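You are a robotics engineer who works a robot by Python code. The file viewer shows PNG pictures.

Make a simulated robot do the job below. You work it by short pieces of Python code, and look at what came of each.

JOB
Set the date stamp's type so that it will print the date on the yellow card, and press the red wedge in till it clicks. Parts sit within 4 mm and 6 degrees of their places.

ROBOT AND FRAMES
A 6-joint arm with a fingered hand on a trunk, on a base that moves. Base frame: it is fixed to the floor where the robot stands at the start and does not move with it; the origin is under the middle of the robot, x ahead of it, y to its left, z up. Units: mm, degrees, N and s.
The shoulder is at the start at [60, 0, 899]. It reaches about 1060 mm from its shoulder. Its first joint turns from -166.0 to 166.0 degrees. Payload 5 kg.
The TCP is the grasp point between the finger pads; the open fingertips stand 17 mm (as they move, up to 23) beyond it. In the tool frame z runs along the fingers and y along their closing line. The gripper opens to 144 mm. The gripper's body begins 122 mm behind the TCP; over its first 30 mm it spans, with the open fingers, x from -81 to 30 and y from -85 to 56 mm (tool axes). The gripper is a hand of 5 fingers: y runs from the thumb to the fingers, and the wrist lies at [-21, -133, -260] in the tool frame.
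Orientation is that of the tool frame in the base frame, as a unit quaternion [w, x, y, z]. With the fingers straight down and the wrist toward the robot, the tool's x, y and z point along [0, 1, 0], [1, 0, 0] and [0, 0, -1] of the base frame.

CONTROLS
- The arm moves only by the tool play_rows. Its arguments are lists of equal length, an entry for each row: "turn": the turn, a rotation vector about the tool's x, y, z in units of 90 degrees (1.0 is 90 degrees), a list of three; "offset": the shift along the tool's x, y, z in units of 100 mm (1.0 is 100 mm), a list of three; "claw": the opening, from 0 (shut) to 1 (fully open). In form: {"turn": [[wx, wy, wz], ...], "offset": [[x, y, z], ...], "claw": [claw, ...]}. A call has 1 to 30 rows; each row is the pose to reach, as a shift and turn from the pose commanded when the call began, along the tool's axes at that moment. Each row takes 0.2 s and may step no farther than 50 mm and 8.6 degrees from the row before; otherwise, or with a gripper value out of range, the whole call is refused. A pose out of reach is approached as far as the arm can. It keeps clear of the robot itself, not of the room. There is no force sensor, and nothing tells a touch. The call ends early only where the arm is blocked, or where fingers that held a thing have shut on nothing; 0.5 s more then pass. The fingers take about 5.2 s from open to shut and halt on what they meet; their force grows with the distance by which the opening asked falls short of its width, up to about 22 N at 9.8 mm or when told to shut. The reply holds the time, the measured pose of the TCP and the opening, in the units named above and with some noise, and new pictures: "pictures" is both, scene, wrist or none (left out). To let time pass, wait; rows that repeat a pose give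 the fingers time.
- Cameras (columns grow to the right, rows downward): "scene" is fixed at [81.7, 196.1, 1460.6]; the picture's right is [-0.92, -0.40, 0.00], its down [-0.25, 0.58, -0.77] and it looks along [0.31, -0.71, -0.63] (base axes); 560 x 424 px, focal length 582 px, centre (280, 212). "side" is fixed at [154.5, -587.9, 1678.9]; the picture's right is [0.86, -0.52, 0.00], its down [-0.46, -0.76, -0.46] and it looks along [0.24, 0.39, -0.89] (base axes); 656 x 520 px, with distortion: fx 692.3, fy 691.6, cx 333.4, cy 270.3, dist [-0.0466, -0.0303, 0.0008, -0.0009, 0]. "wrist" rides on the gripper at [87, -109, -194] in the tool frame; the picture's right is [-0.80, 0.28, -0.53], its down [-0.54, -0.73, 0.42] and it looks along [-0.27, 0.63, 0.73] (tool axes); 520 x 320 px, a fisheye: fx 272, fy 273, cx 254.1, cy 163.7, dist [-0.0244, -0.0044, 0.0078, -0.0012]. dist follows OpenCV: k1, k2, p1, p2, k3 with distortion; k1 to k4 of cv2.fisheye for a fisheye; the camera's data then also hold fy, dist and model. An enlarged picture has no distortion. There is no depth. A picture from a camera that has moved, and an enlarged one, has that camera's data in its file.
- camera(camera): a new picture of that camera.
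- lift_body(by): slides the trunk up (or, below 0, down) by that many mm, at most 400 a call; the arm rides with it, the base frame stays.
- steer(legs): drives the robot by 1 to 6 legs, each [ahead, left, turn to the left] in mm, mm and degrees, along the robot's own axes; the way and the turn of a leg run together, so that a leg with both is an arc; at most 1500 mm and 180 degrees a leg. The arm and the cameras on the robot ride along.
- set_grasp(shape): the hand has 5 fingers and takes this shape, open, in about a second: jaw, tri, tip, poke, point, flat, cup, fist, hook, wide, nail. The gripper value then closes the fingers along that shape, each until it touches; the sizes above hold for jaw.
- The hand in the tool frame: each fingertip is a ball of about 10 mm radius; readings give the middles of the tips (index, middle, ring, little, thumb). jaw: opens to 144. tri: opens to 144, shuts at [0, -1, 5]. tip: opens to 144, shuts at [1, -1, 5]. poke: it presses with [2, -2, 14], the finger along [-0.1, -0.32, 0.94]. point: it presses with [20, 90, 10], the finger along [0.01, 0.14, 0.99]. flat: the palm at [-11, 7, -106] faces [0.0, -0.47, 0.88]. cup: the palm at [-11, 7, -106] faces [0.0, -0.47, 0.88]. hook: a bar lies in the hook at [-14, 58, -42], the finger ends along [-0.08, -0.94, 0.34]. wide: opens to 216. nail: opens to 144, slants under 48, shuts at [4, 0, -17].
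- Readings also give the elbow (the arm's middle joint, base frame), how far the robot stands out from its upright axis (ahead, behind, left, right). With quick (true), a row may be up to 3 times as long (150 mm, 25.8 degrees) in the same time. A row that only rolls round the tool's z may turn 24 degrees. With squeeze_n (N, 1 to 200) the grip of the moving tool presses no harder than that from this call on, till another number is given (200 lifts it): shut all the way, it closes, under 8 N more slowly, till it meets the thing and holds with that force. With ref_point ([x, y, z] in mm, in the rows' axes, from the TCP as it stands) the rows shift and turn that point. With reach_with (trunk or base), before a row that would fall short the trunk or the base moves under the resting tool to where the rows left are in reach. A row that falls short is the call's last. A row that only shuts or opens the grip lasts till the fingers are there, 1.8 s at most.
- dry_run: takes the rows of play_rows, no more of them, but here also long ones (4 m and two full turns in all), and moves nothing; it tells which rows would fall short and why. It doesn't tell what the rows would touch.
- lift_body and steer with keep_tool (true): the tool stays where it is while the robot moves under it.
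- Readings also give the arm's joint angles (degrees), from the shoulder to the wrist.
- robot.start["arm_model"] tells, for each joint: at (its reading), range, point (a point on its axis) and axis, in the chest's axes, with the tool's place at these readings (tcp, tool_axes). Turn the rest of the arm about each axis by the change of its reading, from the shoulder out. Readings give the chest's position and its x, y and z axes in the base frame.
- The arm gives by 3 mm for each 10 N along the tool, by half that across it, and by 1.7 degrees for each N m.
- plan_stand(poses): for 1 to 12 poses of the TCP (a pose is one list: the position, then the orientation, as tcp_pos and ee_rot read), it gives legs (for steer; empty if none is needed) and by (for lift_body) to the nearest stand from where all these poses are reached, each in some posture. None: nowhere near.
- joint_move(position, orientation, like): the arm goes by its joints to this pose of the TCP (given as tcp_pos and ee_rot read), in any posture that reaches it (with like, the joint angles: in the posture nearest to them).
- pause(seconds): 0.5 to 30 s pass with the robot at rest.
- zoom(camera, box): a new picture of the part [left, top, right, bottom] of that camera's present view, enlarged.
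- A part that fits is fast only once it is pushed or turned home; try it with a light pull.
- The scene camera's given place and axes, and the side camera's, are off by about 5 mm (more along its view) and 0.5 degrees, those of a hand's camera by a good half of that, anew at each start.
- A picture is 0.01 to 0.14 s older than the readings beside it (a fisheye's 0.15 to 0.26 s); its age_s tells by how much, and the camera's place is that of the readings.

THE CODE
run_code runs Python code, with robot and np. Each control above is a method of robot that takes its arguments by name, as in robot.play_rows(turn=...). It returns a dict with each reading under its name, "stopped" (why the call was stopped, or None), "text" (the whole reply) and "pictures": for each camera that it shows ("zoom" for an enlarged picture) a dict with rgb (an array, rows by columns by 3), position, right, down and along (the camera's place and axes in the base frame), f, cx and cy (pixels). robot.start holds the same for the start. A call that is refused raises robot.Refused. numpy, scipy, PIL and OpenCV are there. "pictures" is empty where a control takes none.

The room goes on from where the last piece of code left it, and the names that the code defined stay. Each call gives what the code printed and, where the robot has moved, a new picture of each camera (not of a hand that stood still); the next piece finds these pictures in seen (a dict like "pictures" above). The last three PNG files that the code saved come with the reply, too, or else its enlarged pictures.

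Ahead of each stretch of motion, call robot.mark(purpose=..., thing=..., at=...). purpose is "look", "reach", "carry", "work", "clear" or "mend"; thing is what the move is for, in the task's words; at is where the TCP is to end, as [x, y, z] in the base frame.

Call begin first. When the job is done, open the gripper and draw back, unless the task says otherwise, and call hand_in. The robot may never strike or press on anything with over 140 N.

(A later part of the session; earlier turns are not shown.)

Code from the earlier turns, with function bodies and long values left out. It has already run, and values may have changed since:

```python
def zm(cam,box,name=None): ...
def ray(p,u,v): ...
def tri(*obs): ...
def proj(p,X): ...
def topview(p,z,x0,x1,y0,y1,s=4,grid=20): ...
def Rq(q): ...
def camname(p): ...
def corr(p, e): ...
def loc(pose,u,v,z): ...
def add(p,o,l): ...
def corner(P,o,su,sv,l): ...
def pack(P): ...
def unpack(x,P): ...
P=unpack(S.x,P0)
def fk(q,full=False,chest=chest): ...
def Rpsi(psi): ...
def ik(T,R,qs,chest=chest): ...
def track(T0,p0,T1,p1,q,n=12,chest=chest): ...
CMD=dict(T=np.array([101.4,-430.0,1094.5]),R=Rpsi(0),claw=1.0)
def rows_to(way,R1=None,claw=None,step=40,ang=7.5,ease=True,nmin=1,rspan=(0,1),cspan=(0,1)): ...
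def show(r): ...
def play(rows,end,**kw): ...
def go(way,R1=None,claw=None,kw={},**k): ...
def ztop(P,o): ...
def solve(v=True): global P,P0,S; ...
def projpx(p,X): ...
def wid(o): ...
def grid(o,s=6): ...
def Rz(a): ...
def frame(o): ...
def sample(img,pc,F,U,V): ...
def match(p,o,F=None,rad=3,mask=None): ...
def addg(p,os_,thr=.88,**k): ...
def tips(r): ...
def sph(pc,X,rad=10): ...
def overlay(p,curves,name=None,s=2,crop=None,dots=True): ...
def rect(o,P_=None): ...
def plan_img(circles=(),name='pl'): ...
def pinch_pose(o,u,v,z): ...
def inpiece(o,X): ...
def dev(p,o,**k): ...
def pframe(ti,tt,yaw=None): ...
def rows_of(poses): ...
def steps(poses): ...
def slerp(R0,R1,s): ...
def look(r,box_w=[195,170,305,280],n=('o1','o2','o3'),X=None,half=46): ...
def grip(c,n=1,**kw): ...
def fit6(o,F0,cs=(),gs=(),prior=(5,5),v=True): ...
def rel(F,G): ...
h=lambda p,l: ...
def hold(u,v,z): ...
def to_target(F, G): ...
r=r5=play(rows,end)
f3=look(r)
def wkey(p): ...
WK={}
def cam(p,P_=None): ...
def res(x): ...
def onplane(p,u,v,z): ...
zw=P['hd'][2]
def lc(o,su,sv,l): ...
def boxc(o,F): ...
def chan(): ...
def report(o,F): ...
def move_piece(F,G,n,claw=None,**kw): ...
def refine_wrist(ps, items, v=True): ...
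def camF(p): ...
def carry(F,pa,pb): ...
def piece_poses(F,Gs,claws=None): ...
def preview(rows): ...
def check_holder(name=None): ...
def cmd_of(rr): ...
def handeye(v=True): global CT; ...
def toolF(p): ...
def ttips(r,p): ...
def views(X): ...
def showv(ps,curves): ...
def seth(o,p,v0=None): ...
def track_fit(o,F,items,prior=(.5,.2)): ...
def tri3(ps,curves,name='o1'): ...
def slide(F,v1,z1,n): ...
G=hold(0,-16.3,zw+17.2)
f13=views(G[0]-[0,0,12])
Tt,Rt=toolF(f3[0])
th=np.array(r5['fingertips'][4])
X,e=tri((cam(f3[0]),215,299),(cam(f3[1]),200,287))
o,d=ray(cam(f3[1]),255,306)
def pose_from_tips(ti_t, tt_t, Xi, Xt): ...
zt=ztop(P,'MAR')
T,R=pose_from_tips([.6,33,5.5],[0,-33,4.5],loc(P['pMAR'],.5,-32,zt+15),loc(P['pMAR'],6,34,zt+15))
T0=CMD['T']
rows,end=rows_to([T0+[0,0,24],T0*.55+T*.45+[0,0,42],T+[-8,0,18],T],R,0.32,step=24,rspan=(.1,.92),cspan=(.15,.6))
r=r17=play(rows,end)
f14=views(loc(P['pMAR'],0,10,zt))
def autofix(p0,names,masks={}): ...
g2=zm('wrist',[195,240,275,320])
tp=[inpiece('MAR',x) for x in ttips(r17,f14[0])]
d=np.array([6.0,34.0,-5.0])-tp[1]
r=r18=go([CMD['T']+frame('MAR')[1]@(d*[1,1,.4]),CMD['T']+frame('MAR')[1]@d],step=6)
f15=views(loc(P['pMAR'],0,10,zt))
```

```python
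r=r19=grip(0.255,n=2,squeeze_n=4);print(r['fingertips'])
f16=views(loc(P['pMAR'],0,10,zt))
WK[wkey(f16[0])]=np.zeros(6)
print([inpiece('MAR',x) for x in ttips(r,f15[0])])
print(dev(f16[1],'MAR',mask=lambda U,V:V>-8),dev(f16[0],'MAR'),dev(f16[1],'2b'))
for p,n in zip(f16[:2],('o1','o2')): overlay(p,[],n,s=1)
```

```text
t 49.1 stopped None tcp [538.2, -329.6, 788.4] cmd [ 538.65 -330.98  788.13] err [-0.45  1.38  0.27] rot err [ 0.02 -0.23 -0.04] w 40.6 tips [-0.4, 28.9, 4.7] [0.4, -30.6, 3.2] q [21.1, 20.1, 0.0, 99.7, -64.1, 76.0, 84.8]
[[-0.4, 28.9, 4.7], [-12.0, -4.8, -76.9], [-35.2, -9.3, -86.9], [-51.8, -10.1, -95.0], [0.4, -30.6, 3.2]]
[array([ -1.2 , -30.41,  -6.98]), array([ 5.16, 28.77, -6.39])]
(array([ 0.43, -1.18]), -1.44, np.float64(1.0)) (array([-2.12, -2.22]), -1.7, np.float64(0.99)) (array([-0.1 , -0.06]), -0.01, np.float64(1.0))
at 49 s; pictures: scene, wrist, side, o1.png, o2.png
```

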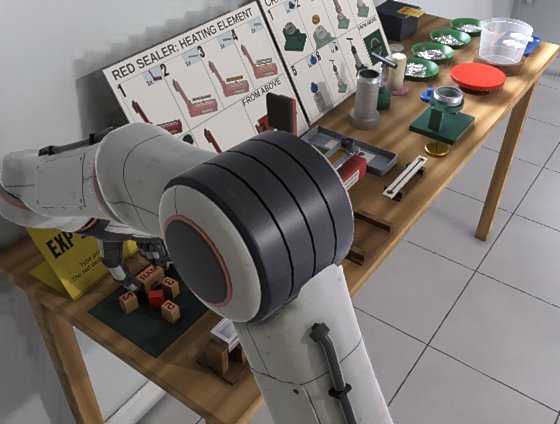

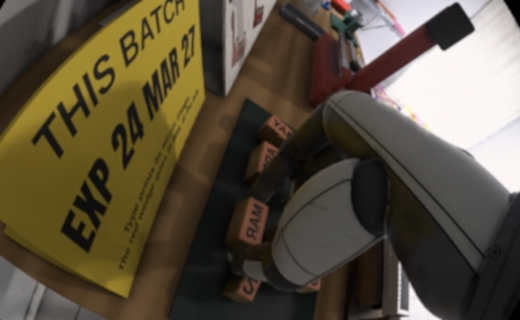

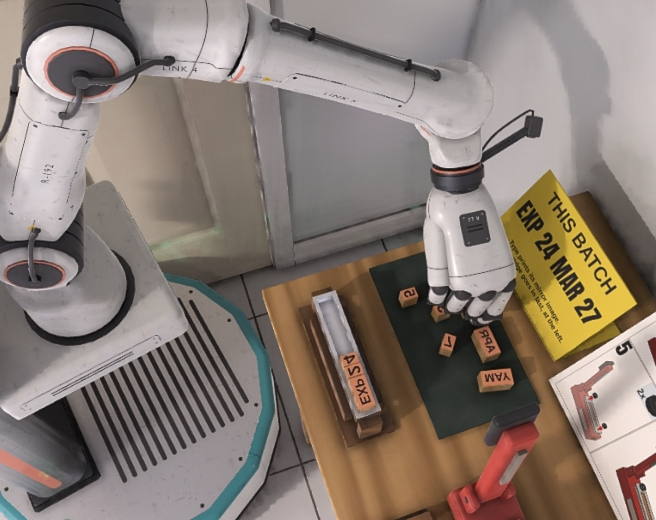

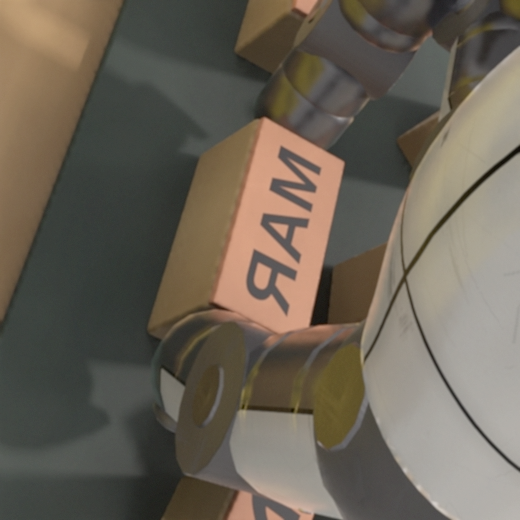

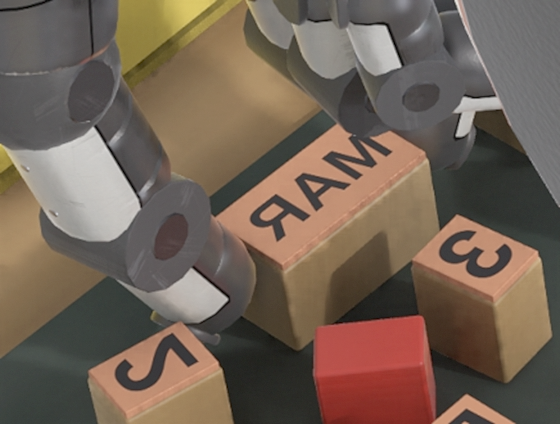

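```python
F=(frame('MAR')[0]+frame('MAR')[1]@[-.3,-1.3,.3],Rz(P['pMAR'][2]-1.5))
G=hold(0,40,zw+25.9+6)
T,R=to_target(F,G);T0=CMD['T']
rows,end=rows_to([T0+[0,0,30],T0*.5+T*.5+[0,0,42],T+[10,-2,10],T],R,step=22,rspan=(.1,.9))
print(len(rows['claw']),robot.dry_run(**rows)['text'])
robot.mark(purpose='carry',thing='type MAR',at=(T-[0,0,16]).tolist())
r=r20=play(rows,end);print(r['fingertips'])
f17=views(G[0]-[0,0,12]);autofix(f17[0],['APR','2b','3','5','7','EXP','4_h','2a_h']);showv(f17[:2],chan())
```

```text
18 every row is in reach
fingertips at the last pose, as now bent (base frame): [[342.0, -312.0, 852.0], [340.0, -275.0, 933.0], [319.0, -265.0, 943.0], [303.0, -259.0, 951.0], [358.0, -254.0, 852.0]]
t 53.9 stopped None tcp [350.4, -284.6, 856.5] cmd [ 348.77 -284.55  856.2 ] err [ 1.63 -0.05  0.3 ] rot err [0.07 0.1  0.15] w 40.5 tips [-0.4, 28.9, 4.7] [0.4, -30.6, 3.2] q [25.5, -14.2, 0.0, 129.0, -63.5, 76.6, 77.3]
[[-0.4, 28.9, 4.7], [-11.5, -3.7, -78.3], [-35.2, -8.7, -88.9], [-51.9, -9.0, -95.8], [0.4, -30.6, 3.2]]
skip 4_h 0.53
skip 2a_h 0.68
wrist fix [-0.63  0.29 -0.6   0.02 -0.02  0.1 ] 0.39
at 54 s; pictures: scene, wrist, side, o1.png, o2.png
```

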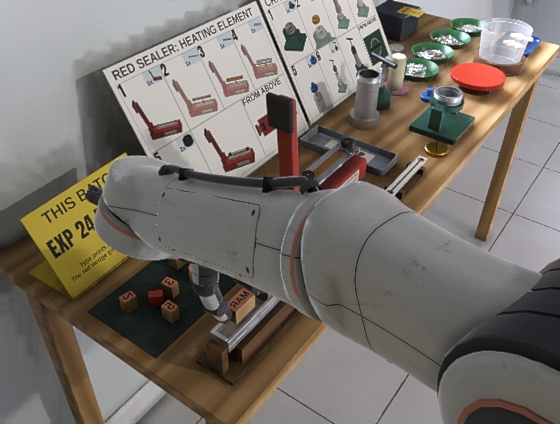

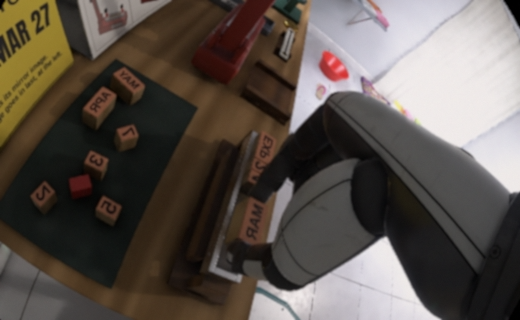

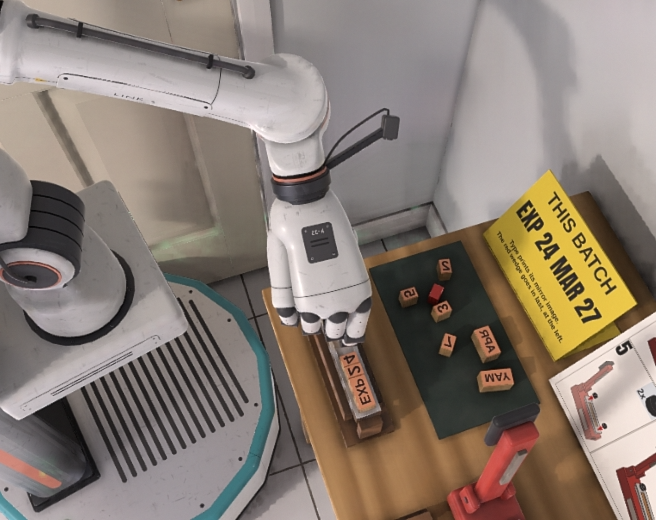

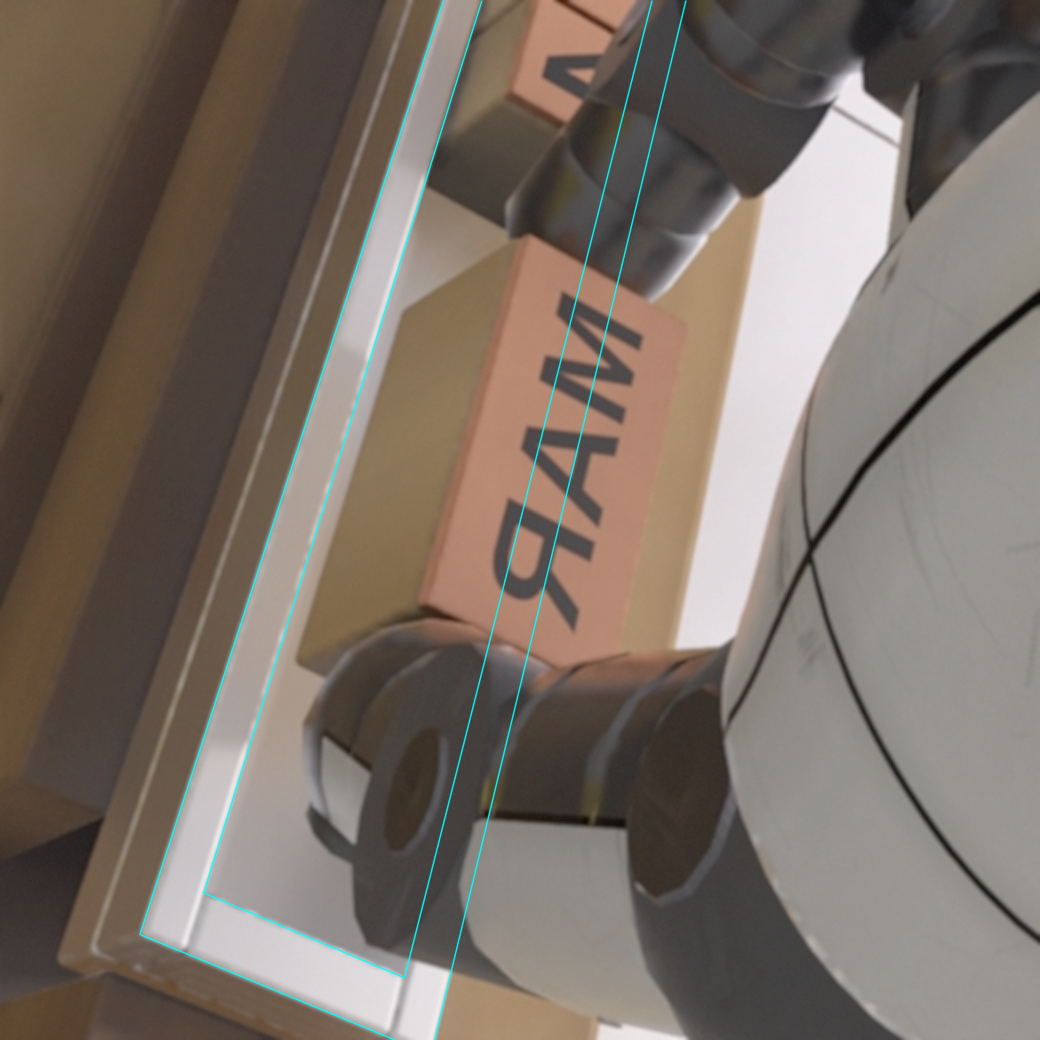

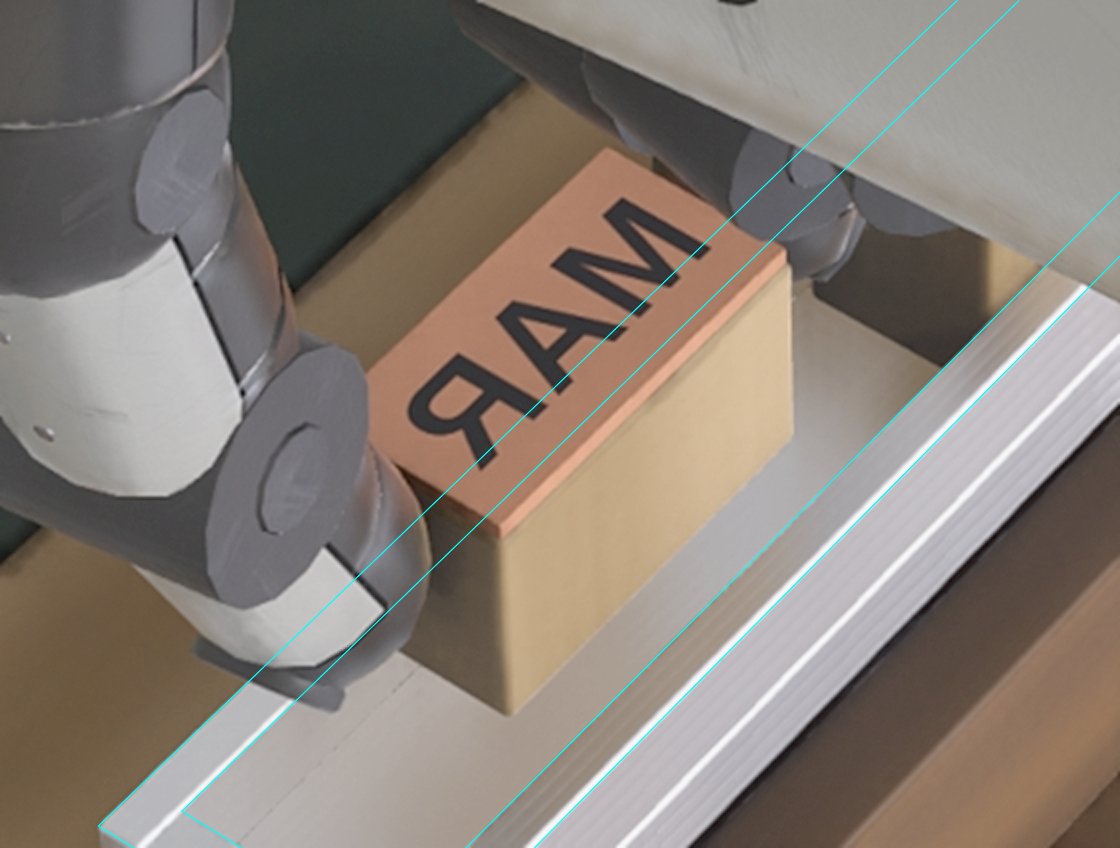

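```python
cs=h(f17[0],[(1,-1,1,531,233),(-1,-1,1,688,321),(1,1,1,429,602),(1,1,0,294,662),(1,-1,0,403,311)])+h(f17[1],[(-1,1,1,500,524),(-1,1,0,510,719),(-1,-1,0,795,435),(-1,-1,1,785,246),(1,-1,1,606,147)])
F=fit6('MAR',G,cs,prior=(20,20));report('MAR',F)
gs=[]
for p,m in((f17[1],None),(f17[0],None)):
    L,UV,c=match(p,'MAR',F,mask=m);print(c);gs.append((p,L,UV))
F=F17=fit6('MAR',F,cs,gs,prior=(20,20));report('MAR',F)
print([rel((x,np.eye(3)),F)[0] for x in ttips(r20,f17[0])])
G=hold(0,40,zw+25.9+1.5)
r=r21=move_piece(F,G,4);print(r['fingertips'])
f18=views(G[0]-[0,0,12]);autofix(f18[0],['APR','2b','3','5','7','EXP'])
F=carry(F17,f17[0],f18[0]);report('MAR',F)
F=track_fit('MAR',F,[(f18[1],None),(f18[0],None)]);report('MAR',F)
showv(f18[:2],boxc('MAR',F)+chan())
```

```text
fit rms 0.46 sd [0.16 0.25 0.31 0.4  0.55 0.32]
top [ 1.38 40.72 33.31] [ 0.24 -0.3  -0.  ]
bottom corners [[12.49, 61.78, 7.55], [12.49, 19.88, 7.38], [-9.47, 19.88, 7.26], [-9.47, 61.78, 7.44]]
0.9894303412378707
0.99307676924541
fit rms 0.75 sd [0.1  0.18 0.22 0.26 0.4  0.2 ]
top [ 1.06 40.42 32.9 ] [ 0.12 -1.2  -0.04]
bottom corners [[12.6, 61.41, 7.28], [12.57, 19.51, 7.19], [-9.39, 19.53, 6.73], [-9.36, 61.43, 6.82]]
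[array([ -0.81, -28.9 ,  -8.03]), array([ 4.19, 30.42, -7.68])]
t 55.1 stopped None tcp [349.3, -285.1, 851.0] cmd [ 347.55 -284.73  850.67] err [ 1.75 -0.37  0.33] rot err [0.15 0.38 0.2 ] w 40.5 tips [-0.4, 28.9, 4.7] [0.4, -30.6, 3.2] q [25.4, -13.3, 0.0, 129.0, -63.8, 76.7, 77.3]
[[-0.4, 28.9, 4.7], [-11.5, -3.7, -78.3], [-35.2, -8.7, -88.9], [-51.9, -9.0, -95.8], [0.4, -30.6, 3.2]]
wrist fix [-0.31 -0.53 -0.71  0.18 -0.05  0.04] 0.43
top [ 0.66 39.84 27.07] [ 0.01 -0.17  0.23]
bottom corners [[11.63, 60.84, 1.21], [11.8, 18.94, 1.2], [-10.16, 18.85, 1.13], [-10.33, 60.75, 1.14]]
scene 0.99 wrist 0.99 fit rms 0.31 sd [0.12 0.21 0.26 0.17 0.19 0.15]
top [ 0.56 39.95 26.85] [-0.02 -0.16  0.18]
bottom corners [[11.55, 60.92, 0.98], [11.68, 19.02, 0.99], [-10.28, 18.96, 0.93], [-10.41, 60.86, 0.91]]
at 55 s; pictures: scene, wrist, side, o1.png, o2.png
```

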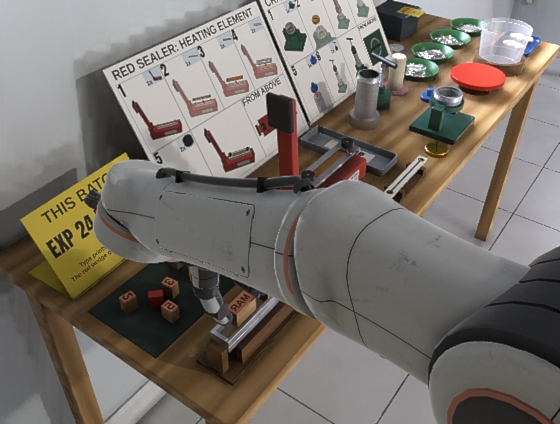

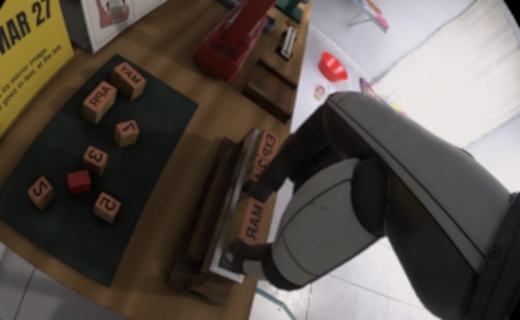

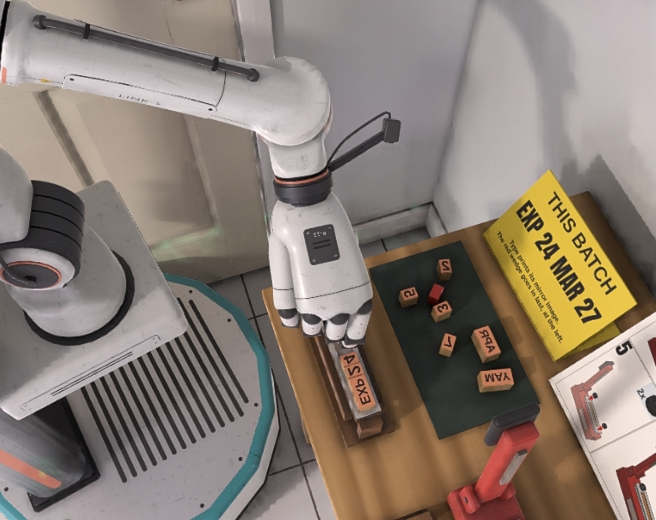

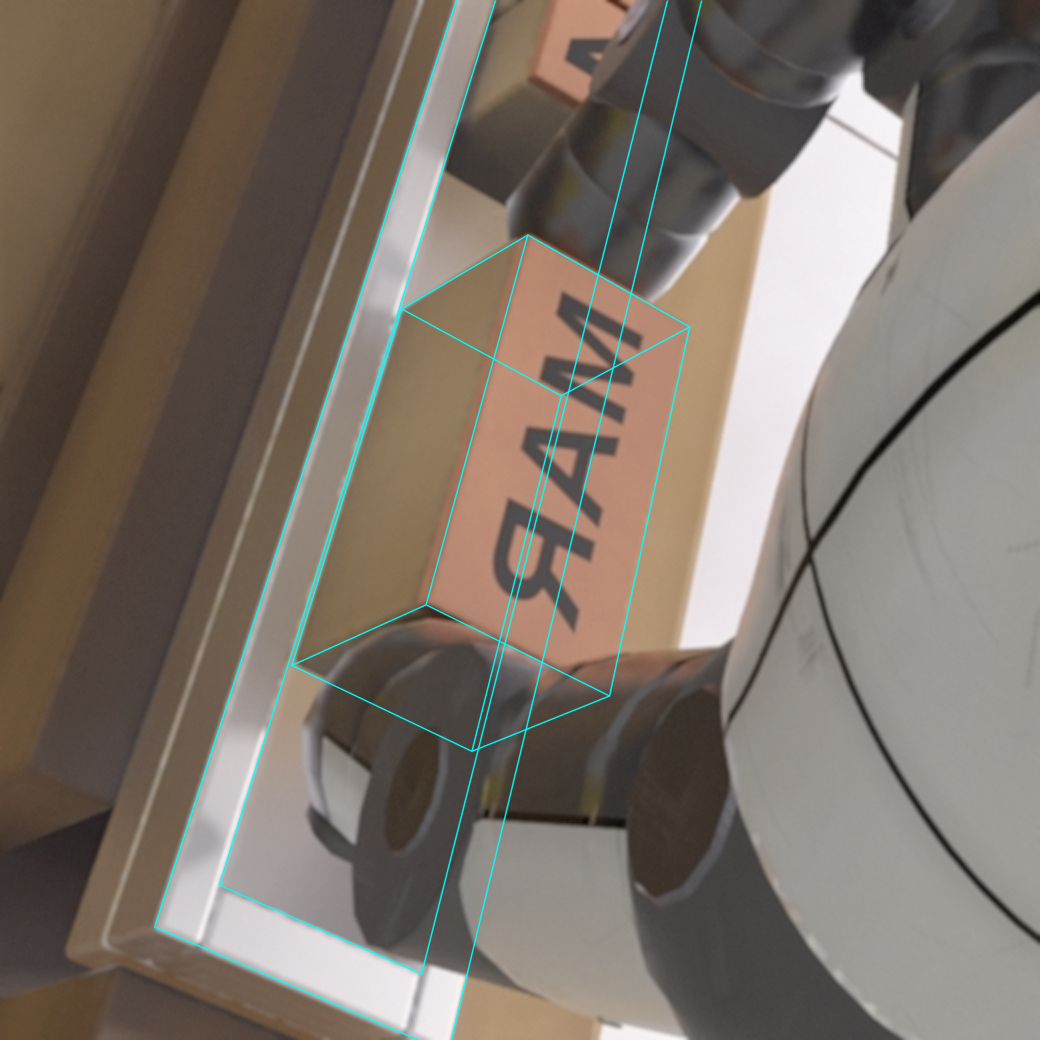

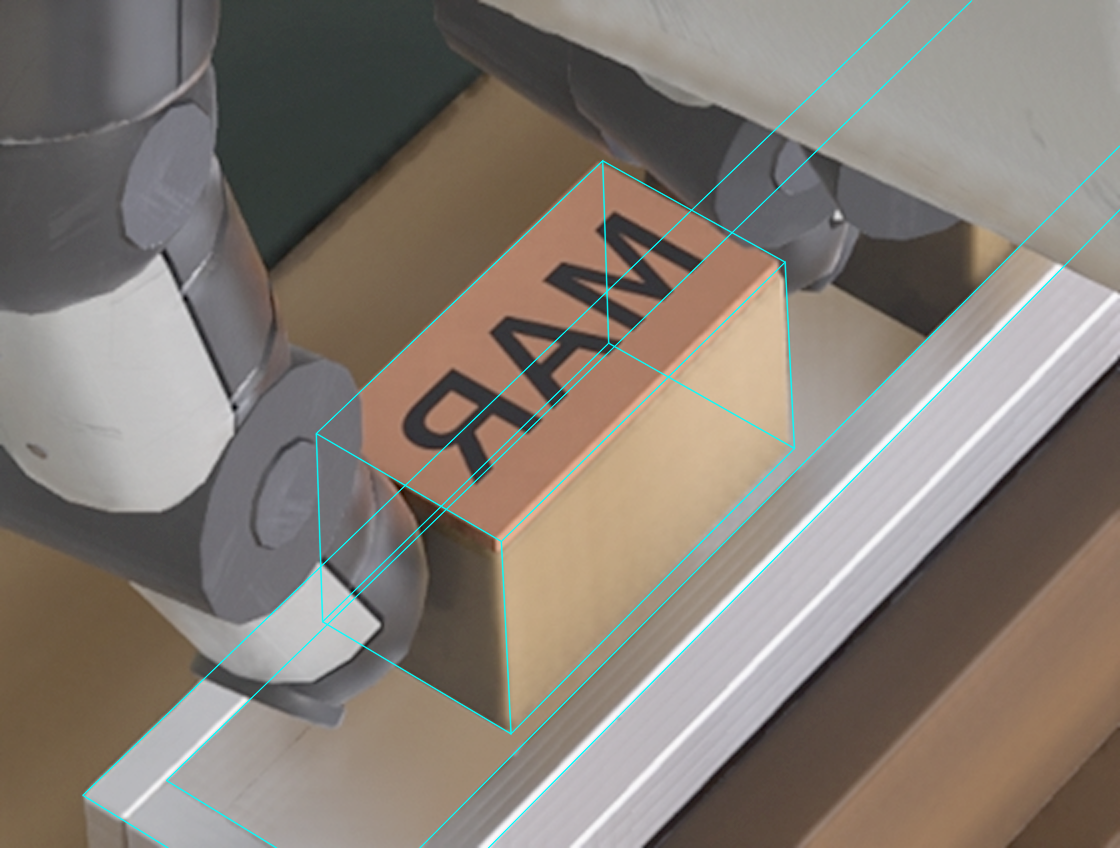

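```python
r=r22=play(*rows_of(piece_poses(F,[hold(-.1,40,zw+z) for z in(26.8,26.2,24.5,22,19.3,17.3,16.8)])));print(r['fingertips'])
G=hold(0,40,zw+16.8)
f19=views(G[0]-[0,0,6]);autofix(f19[0],['APR','2b','3','5','7','EXP'])
F=carry(F17,f17[0],f19[0]);report('MAR',F)
F=track_fit('MAR',F,[(f19[1],None),(f19[0],None)],prior=(1,1));report('MAR',F)
showv(f19[:2],boxc('MAR',F)+chan())
```

```text
t 56.8 stopped None tcp [349.3, -283.8, 840.6] cmd [ 346.91 -284.54  840.62] err [ 2.39  0.74 -0.02] rot err [-0.17  0.01 -0.09] w 40.5 tips [-0.4, 28.9, 4.7] [0.4, -30.6, 3.2] q [25.2, -12.4, 0.0, 129.7, -64.3, 75.8, 78.9]
[[-0.4, 28.9, 4.7], [-11.5, -3.7, -78.3], [-35.2, -8.7, -88.9], [-51.9, -9.0, -95.8], [0.4, -30.6, 3.2]]
wrist fix [ 0.17 -0.06 -1.62  0.17 -0.12 -0.05] 0.54
top [ 0.3  39.09 17.71] [-0.23  0.28  0.27]
bottom corners [[11.05, 59.99, -8.32], [11.25, 18.09, -8.16], [-10.71, 17.99, -8.05], [-10.91, 59.89, -8.21]]
scene 0.98 wrist 0.99 fit rms 0.47 sd [0.15 0.26 0.34 0.37 0.61 0.26]
top [ 0.26 39.44 17.29] [-0.43  0.44  0.01]
bottom corners [[11.04, 60.19, -8.86], [11.05, 18.29, -8.54], [-10.91, 18.29, -8.37], [-10.92, 60.19, -8.69]]
at 57 s; pictures: scene, wrist, side, o1.png, o2.png
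```

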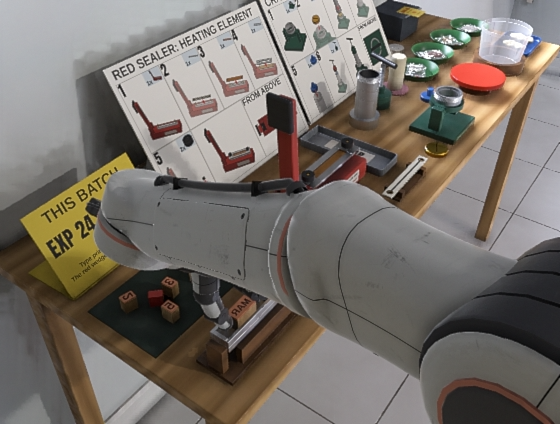

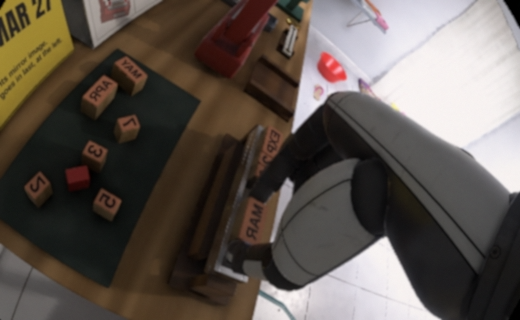

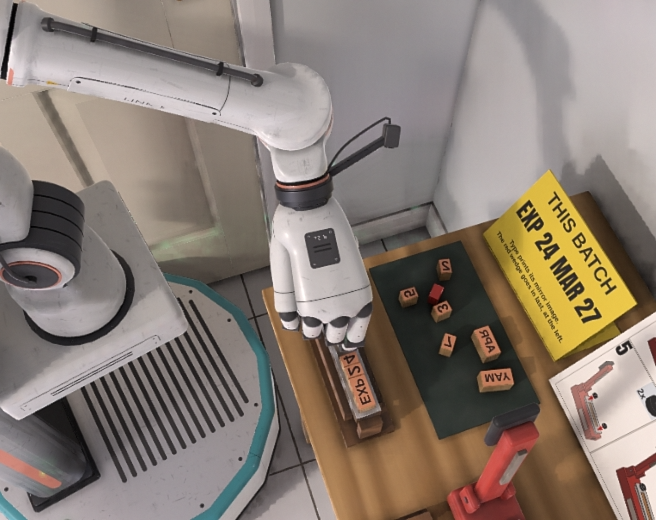

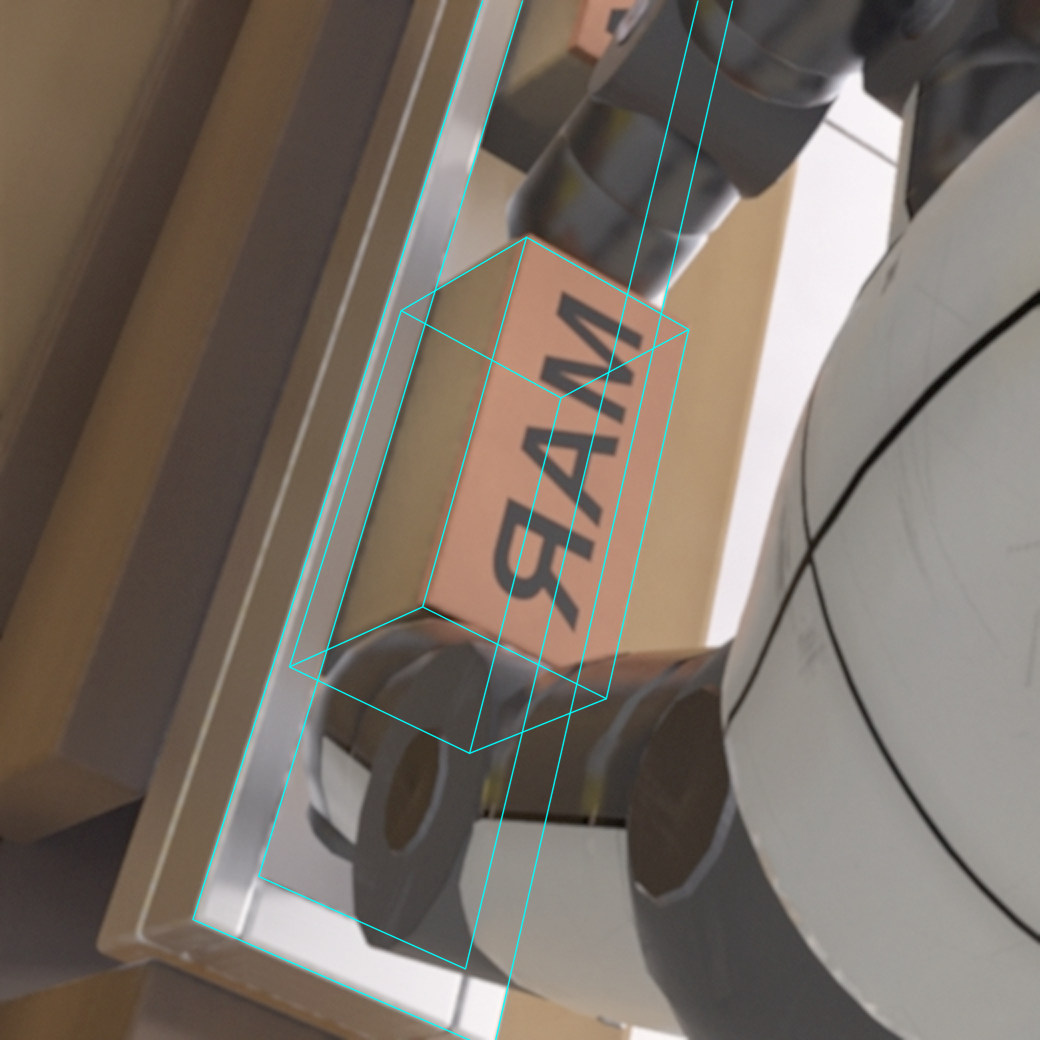

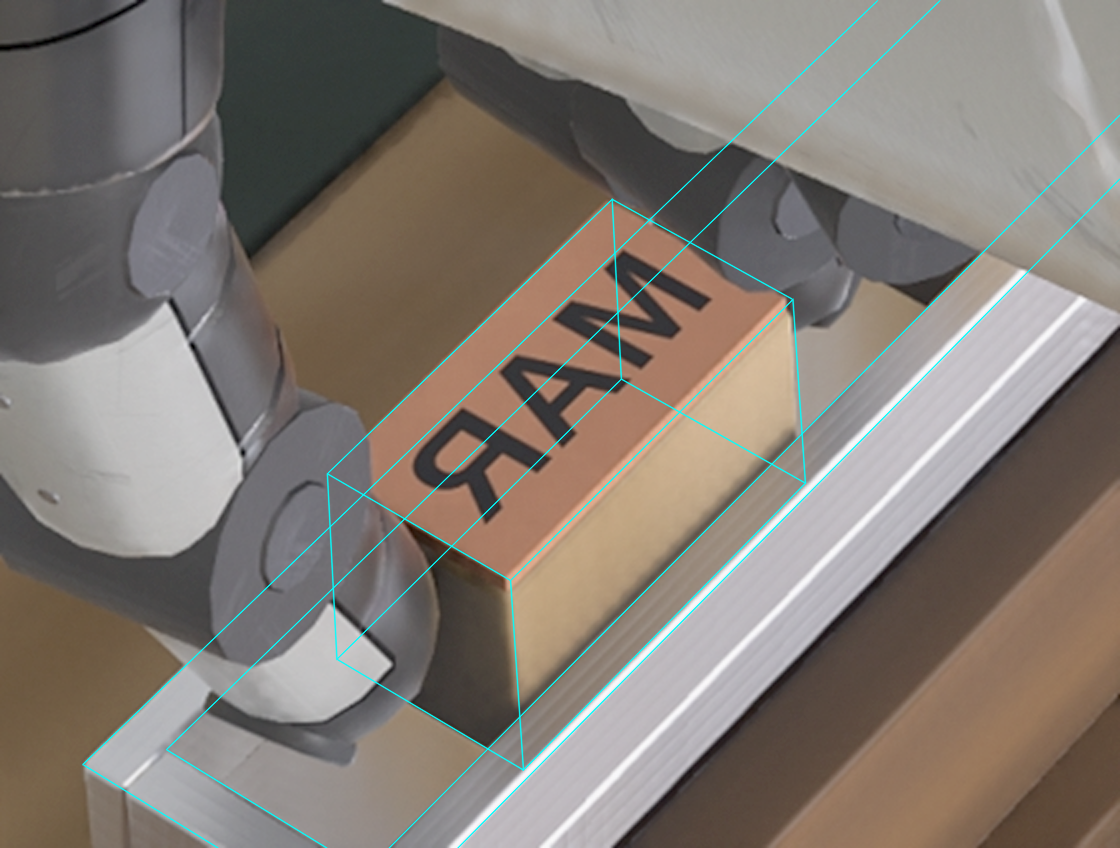

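```python
vv=Rz(P['pH'][2])[:,1];uu=Rz(P['pH'][2])[:,0]
robot.mark(purpose='clear',thing='type MAR',at=(CMD['T']+[0,0,30]).tolist())
r=r23=play(*rows_of([(CMD['T']+.6*vv,CMD['R'],0.29),(CMD['T']+1.2*vv,CMD['R'],0.315),(CMD['T']+1.2*vv,CMD['R'],0.315)]));print(r['fingertips'])
f20=views(G[0]-[0,0,6]);seth('MAR_h',f20[1],40)
autofix(f20[0],['APR','2b','3','5','7'])
print([inpiece('MAR_h',x) for x in ttips(r,f20[0])])
print('W in 2b',[inpiece('2b',np.append(c,790))[:2] for c in rect('W')])
for p,n in zip(f20[:2],('o1','o2')): overlay(p,chan(),n,s=1)
```

```text
t 58.1 stopped None tcp [348.6, -282.6, 840.0] cmd [ 347.16 -283.36  840.62] err [ 1.44  0.76 -0.62] rot err [-0.15  0.13 -0.09] w 44.9 tips [-0.6, 33.7, 6.3] [-0.3, -32.2, 3.7] q [25.0, -12.5, 0.0, 129.9, -64.3, 75.9, 79.1]
[[-0.6, 33.7, 6.3], [-11.5, -6.2, -69.4], [-35.3, -10.1, -83.4], [-53.1, -9.1, -91.5], [-0.3, -32.2, 3.7]]
MAR_h [ 0.21 40.33 14.61] [ 0.   0.  -0.5] 0.99
wrist fix [-0.52 -0.63  1.02  0.1   0.01 -0.  ] 0.45
[array([ -1.34, -33.1 ,  -7.88]), array([ 2.82, 32.72, -6.89])]
W in 2b [array([-50.19,  19.28]), array([-42.77,  31.15]), array([-24.11,  19.49]), array([-31.53,   7.62])]
at 58 s; pictures: scene, wrist, side, o1.png, o2.png
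```

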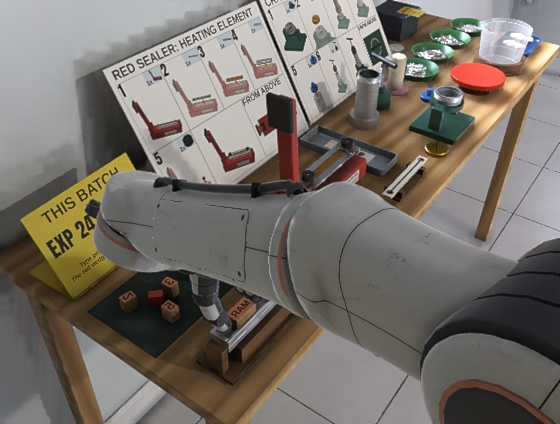

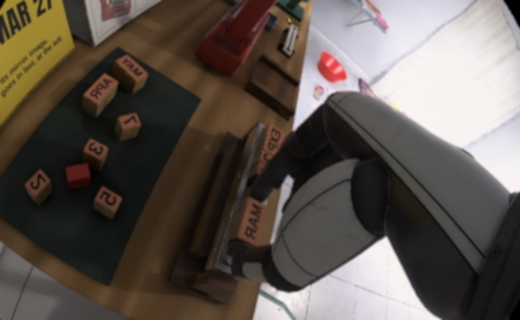

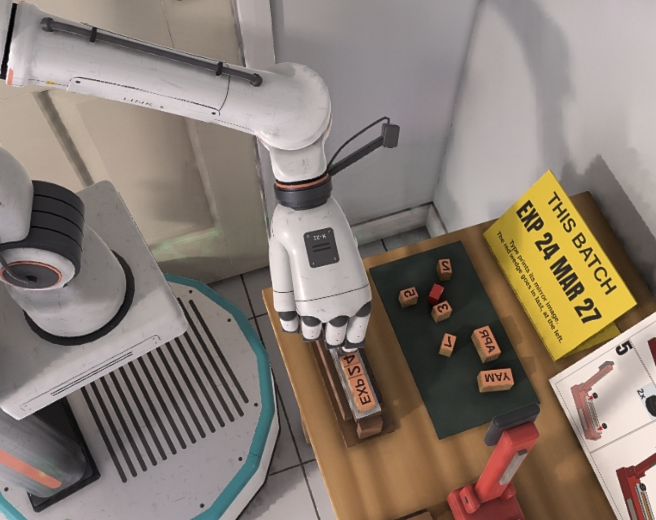

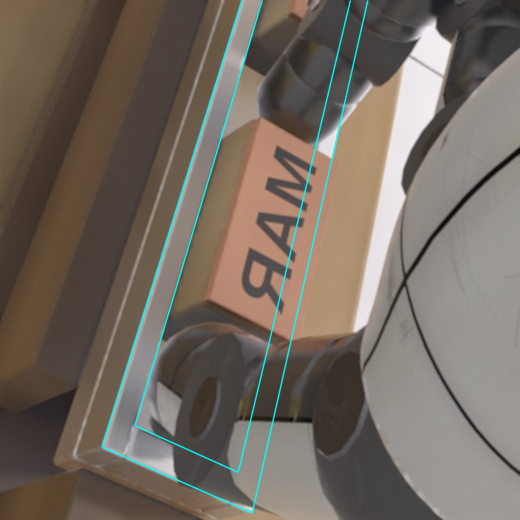

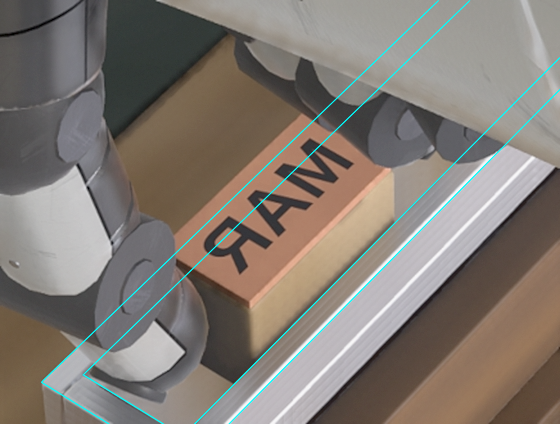

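```python
T,R=pose_from_tips([.6,24.3,5.2],[0,-25.2,4.2],loc(P['p2b'],-22.5,-1,zt+14),loc(P['p2b'],27,-.6,zt+14))
T0=CMD['T']
rows,end=rows_to([T0+vv+[0,0,6],T0+vv+[0,0,26],T0*.5+T*.5+[0,0,40],T+[-10,0,16],T],R,0.2,step=24,rspan=(.1,.9),cspan=(.5,1))
print(len(rows['claw']),robot.dry_run(**rows)['text'])
robot.mark(purpose='reach',thing='second type 2',at=(T-[0,0,19]).tolist())
r=r24=play(rows,end);print(r['fingertips'])
f21=views(loc(P['p2b'],0,0,zt))
autofix(f21[0],['APR','2b','3'],{'2b':lambda U,V:U<3})
print([inpiece('2b',x) for x in ttips(r,f21[0])],[inpiece('2b',x) for x in tips(r)])
def showtips(r,ps,k=2):
    for p,n in zip(ps[:k],('o1','o2','o3')): overlay(p,[sph(cam(p),x,a) for x,a in zip(ttips(r,ps[0]),(9.2,10.5))],n,s=2 if n=='o1' else 1)
showtips(r,f21)
pa,pb=check_holder('o3');seth('MAR_h',pa);seth('4_h',pb);seth('2a_h',pb)
```

```text
17 every row is in reach
fingertips at the last pose, as now bent (base frame): [[527.0, -301.0, 805.0], [533.0, -260.0, 879.0], [514.0, -246.0, 893.0], [497.0, -239.0, 902.0], [555.0, -242.0, 805.0]]
t 62.6 stopped None tcp [539.7, -270.5, 809.5] cmd [ 539.92 -271.77  809.79] err [-0.22  1.27 -0.29] rot err [ 0.1  -0.01 -0.34] w 31.4 tips [0.7, 25.2, 5.4] [-0.2, -26.1, 3.8] q [14.8, 19.0, 0.0, 98.1, -65.1, 88.9, 88.4]
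[[0.7, 25.2, 5.4], [-10.8, -6.2, -66.8], [-35.8, -10.4, -79.9], [-52.3, -10.5, -88.3], [-0.2, -26.1, 3.8]]
skip 3 0.31
wrist fix [-1.72 -0.1  -1.35  0.11 -0.19  0.07] 0.95
[array([-21.8 ,  -1.65,  13.11]), array([29.52, -0.67, 13.81])] [array([-22.34,  -0.51,  13.48]), array([28.98,  0.48, 14.13])]
EXP (array([-0.01, -0.04]), -0.05, np.float64(1.0))
MAR_h [ 0.19 40.33 14.61] [ 0.    0.   -0.51] 1.0
4_h [ -0.43 -16.1   14.61] [0.   0.   0.53] 1.0
2a_h [ -0.27 -31.83  14.61] [ 0.    0.   -0.42] 1.0
at 63 s; pictures: scene, wrist, side, o1.png, o2.png, o3.png
```

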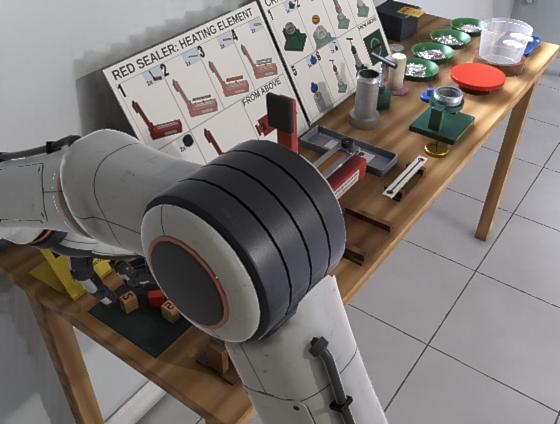

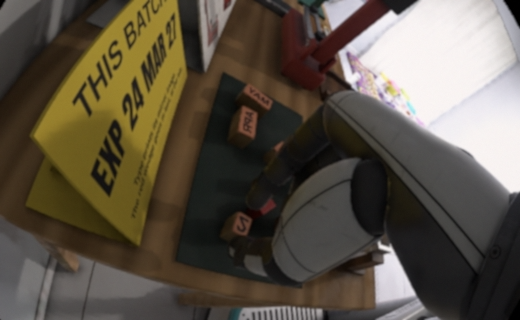

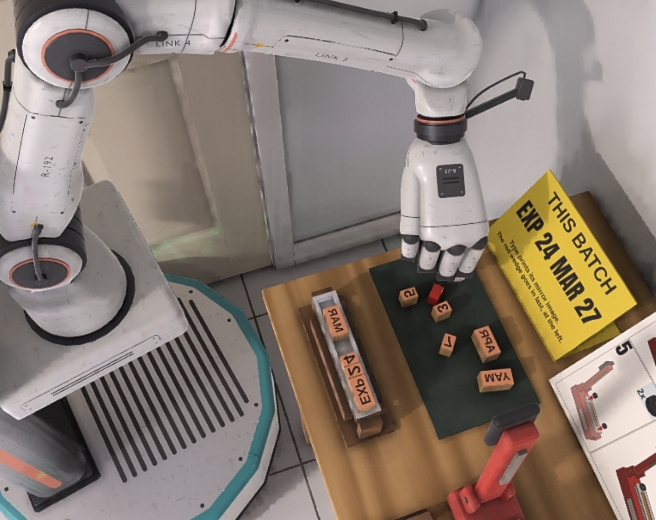

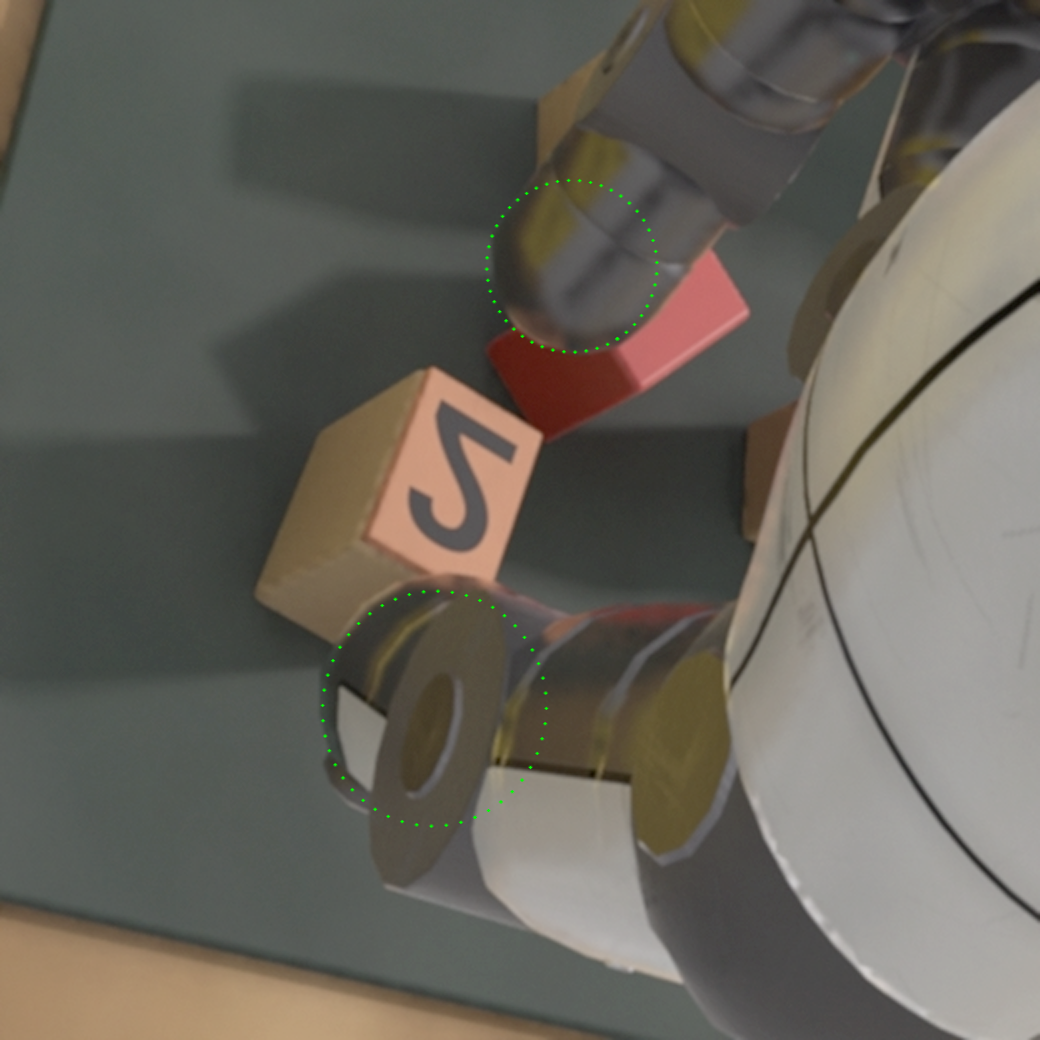

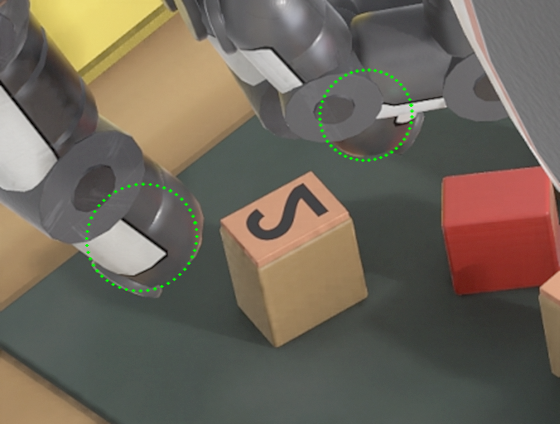

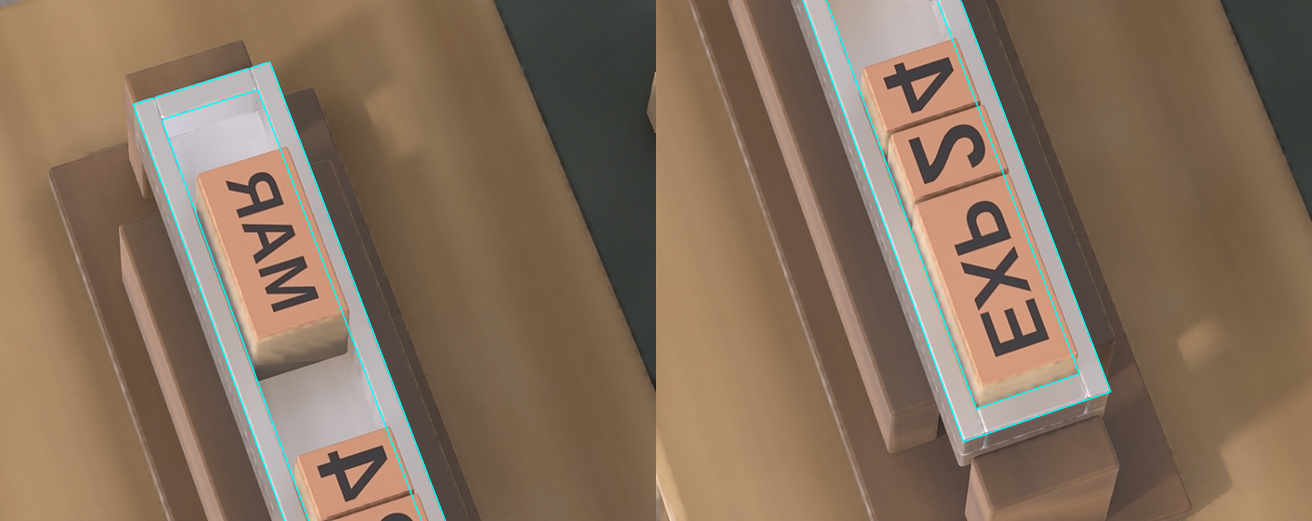

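```python
d=np.array([-.9,.2,-18.2])
r=r25=go([CMD['T']+frame('2b')[1]@(d*[1,1,.4]),CMD['T']+frame('2b')[1]@d],step=6);print([inpiece('2b',x) for x in tips(r)])
ps=views(loc(P['p2b'],0,0,zt));dv=dev(ps[1],'2b',mask=lambda U,V:U>-4);print(dv)
if r['stopped'] is None and (dv is None or dv[2]<.9 or np.abs(dv[0]).max()<1):
    r=r26=grip(0.118,n=2,squeeze_n=4);print(r['fingertips'])
f22=views(loc(P['p2b'],0,0,zt));autofix(f22[0],['APR'])
print([inpiece('2b',x) for x in ttips(r,f22[0])],dev(f22[0],'2b'),dev(f22[1],'2b'))
showv(f22[:2],[])
```

```text
t 63.8 stopped None tcp [541.0, -272.0, 791.7] cmd [ 539.36 -272.5   791.59] err [1.64 0.5  0.11] rot err [ 0.1  -0.01 -0.34] w 31.4 tips [0.7, 25.2, 5.4] [-0.2, -26.1, 3.8] q [14.9, 20.3, 0.0, 99.1, -64.6, 86.7, 90.7]
[array([-23.16,  -2.32,  -4.32]), array([28.16, -1.33, -3.67])]
(array([0.03, 0.02]), -1.03, np.float64(0.97))
t 65.1 stopped None tcp [540.9, -272.0, 791.8] cmd [ 539.36 -272.5   791.59] err [1.54 0.5  0.21] rot err [ 0.1  -0.01 -0.34] w 19.7 tips [1.0, 19.3, 6.4] [0.3, -21.3, 3.7] q [14.9, 20.2, 0.0, 99.1, -64.6, 86.7, 90.7]
[[1.0, 19.3, 6.4], [-12.4, -6.2, -75.7], [-35.2, -9.1, -86.3], [-51.5, -9.1, -95.0], [0.3, -21.3, 3.7]]
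wrist fix [-0.68  0.24 -0.04 -0.03 -0.1  -0.01] 0.44
[array([-16.92,  -1.56,  -5.82]), array([23.72, -0.84, -3.75])] (array([2.  , 0.18]), 0.56, np.float64(0.97)) (array([ 2.16, -0.81]), 3.71, np.float64(0.95))
at 65 s; pictures: scene, wrist, side, o1.png, o2.png
```

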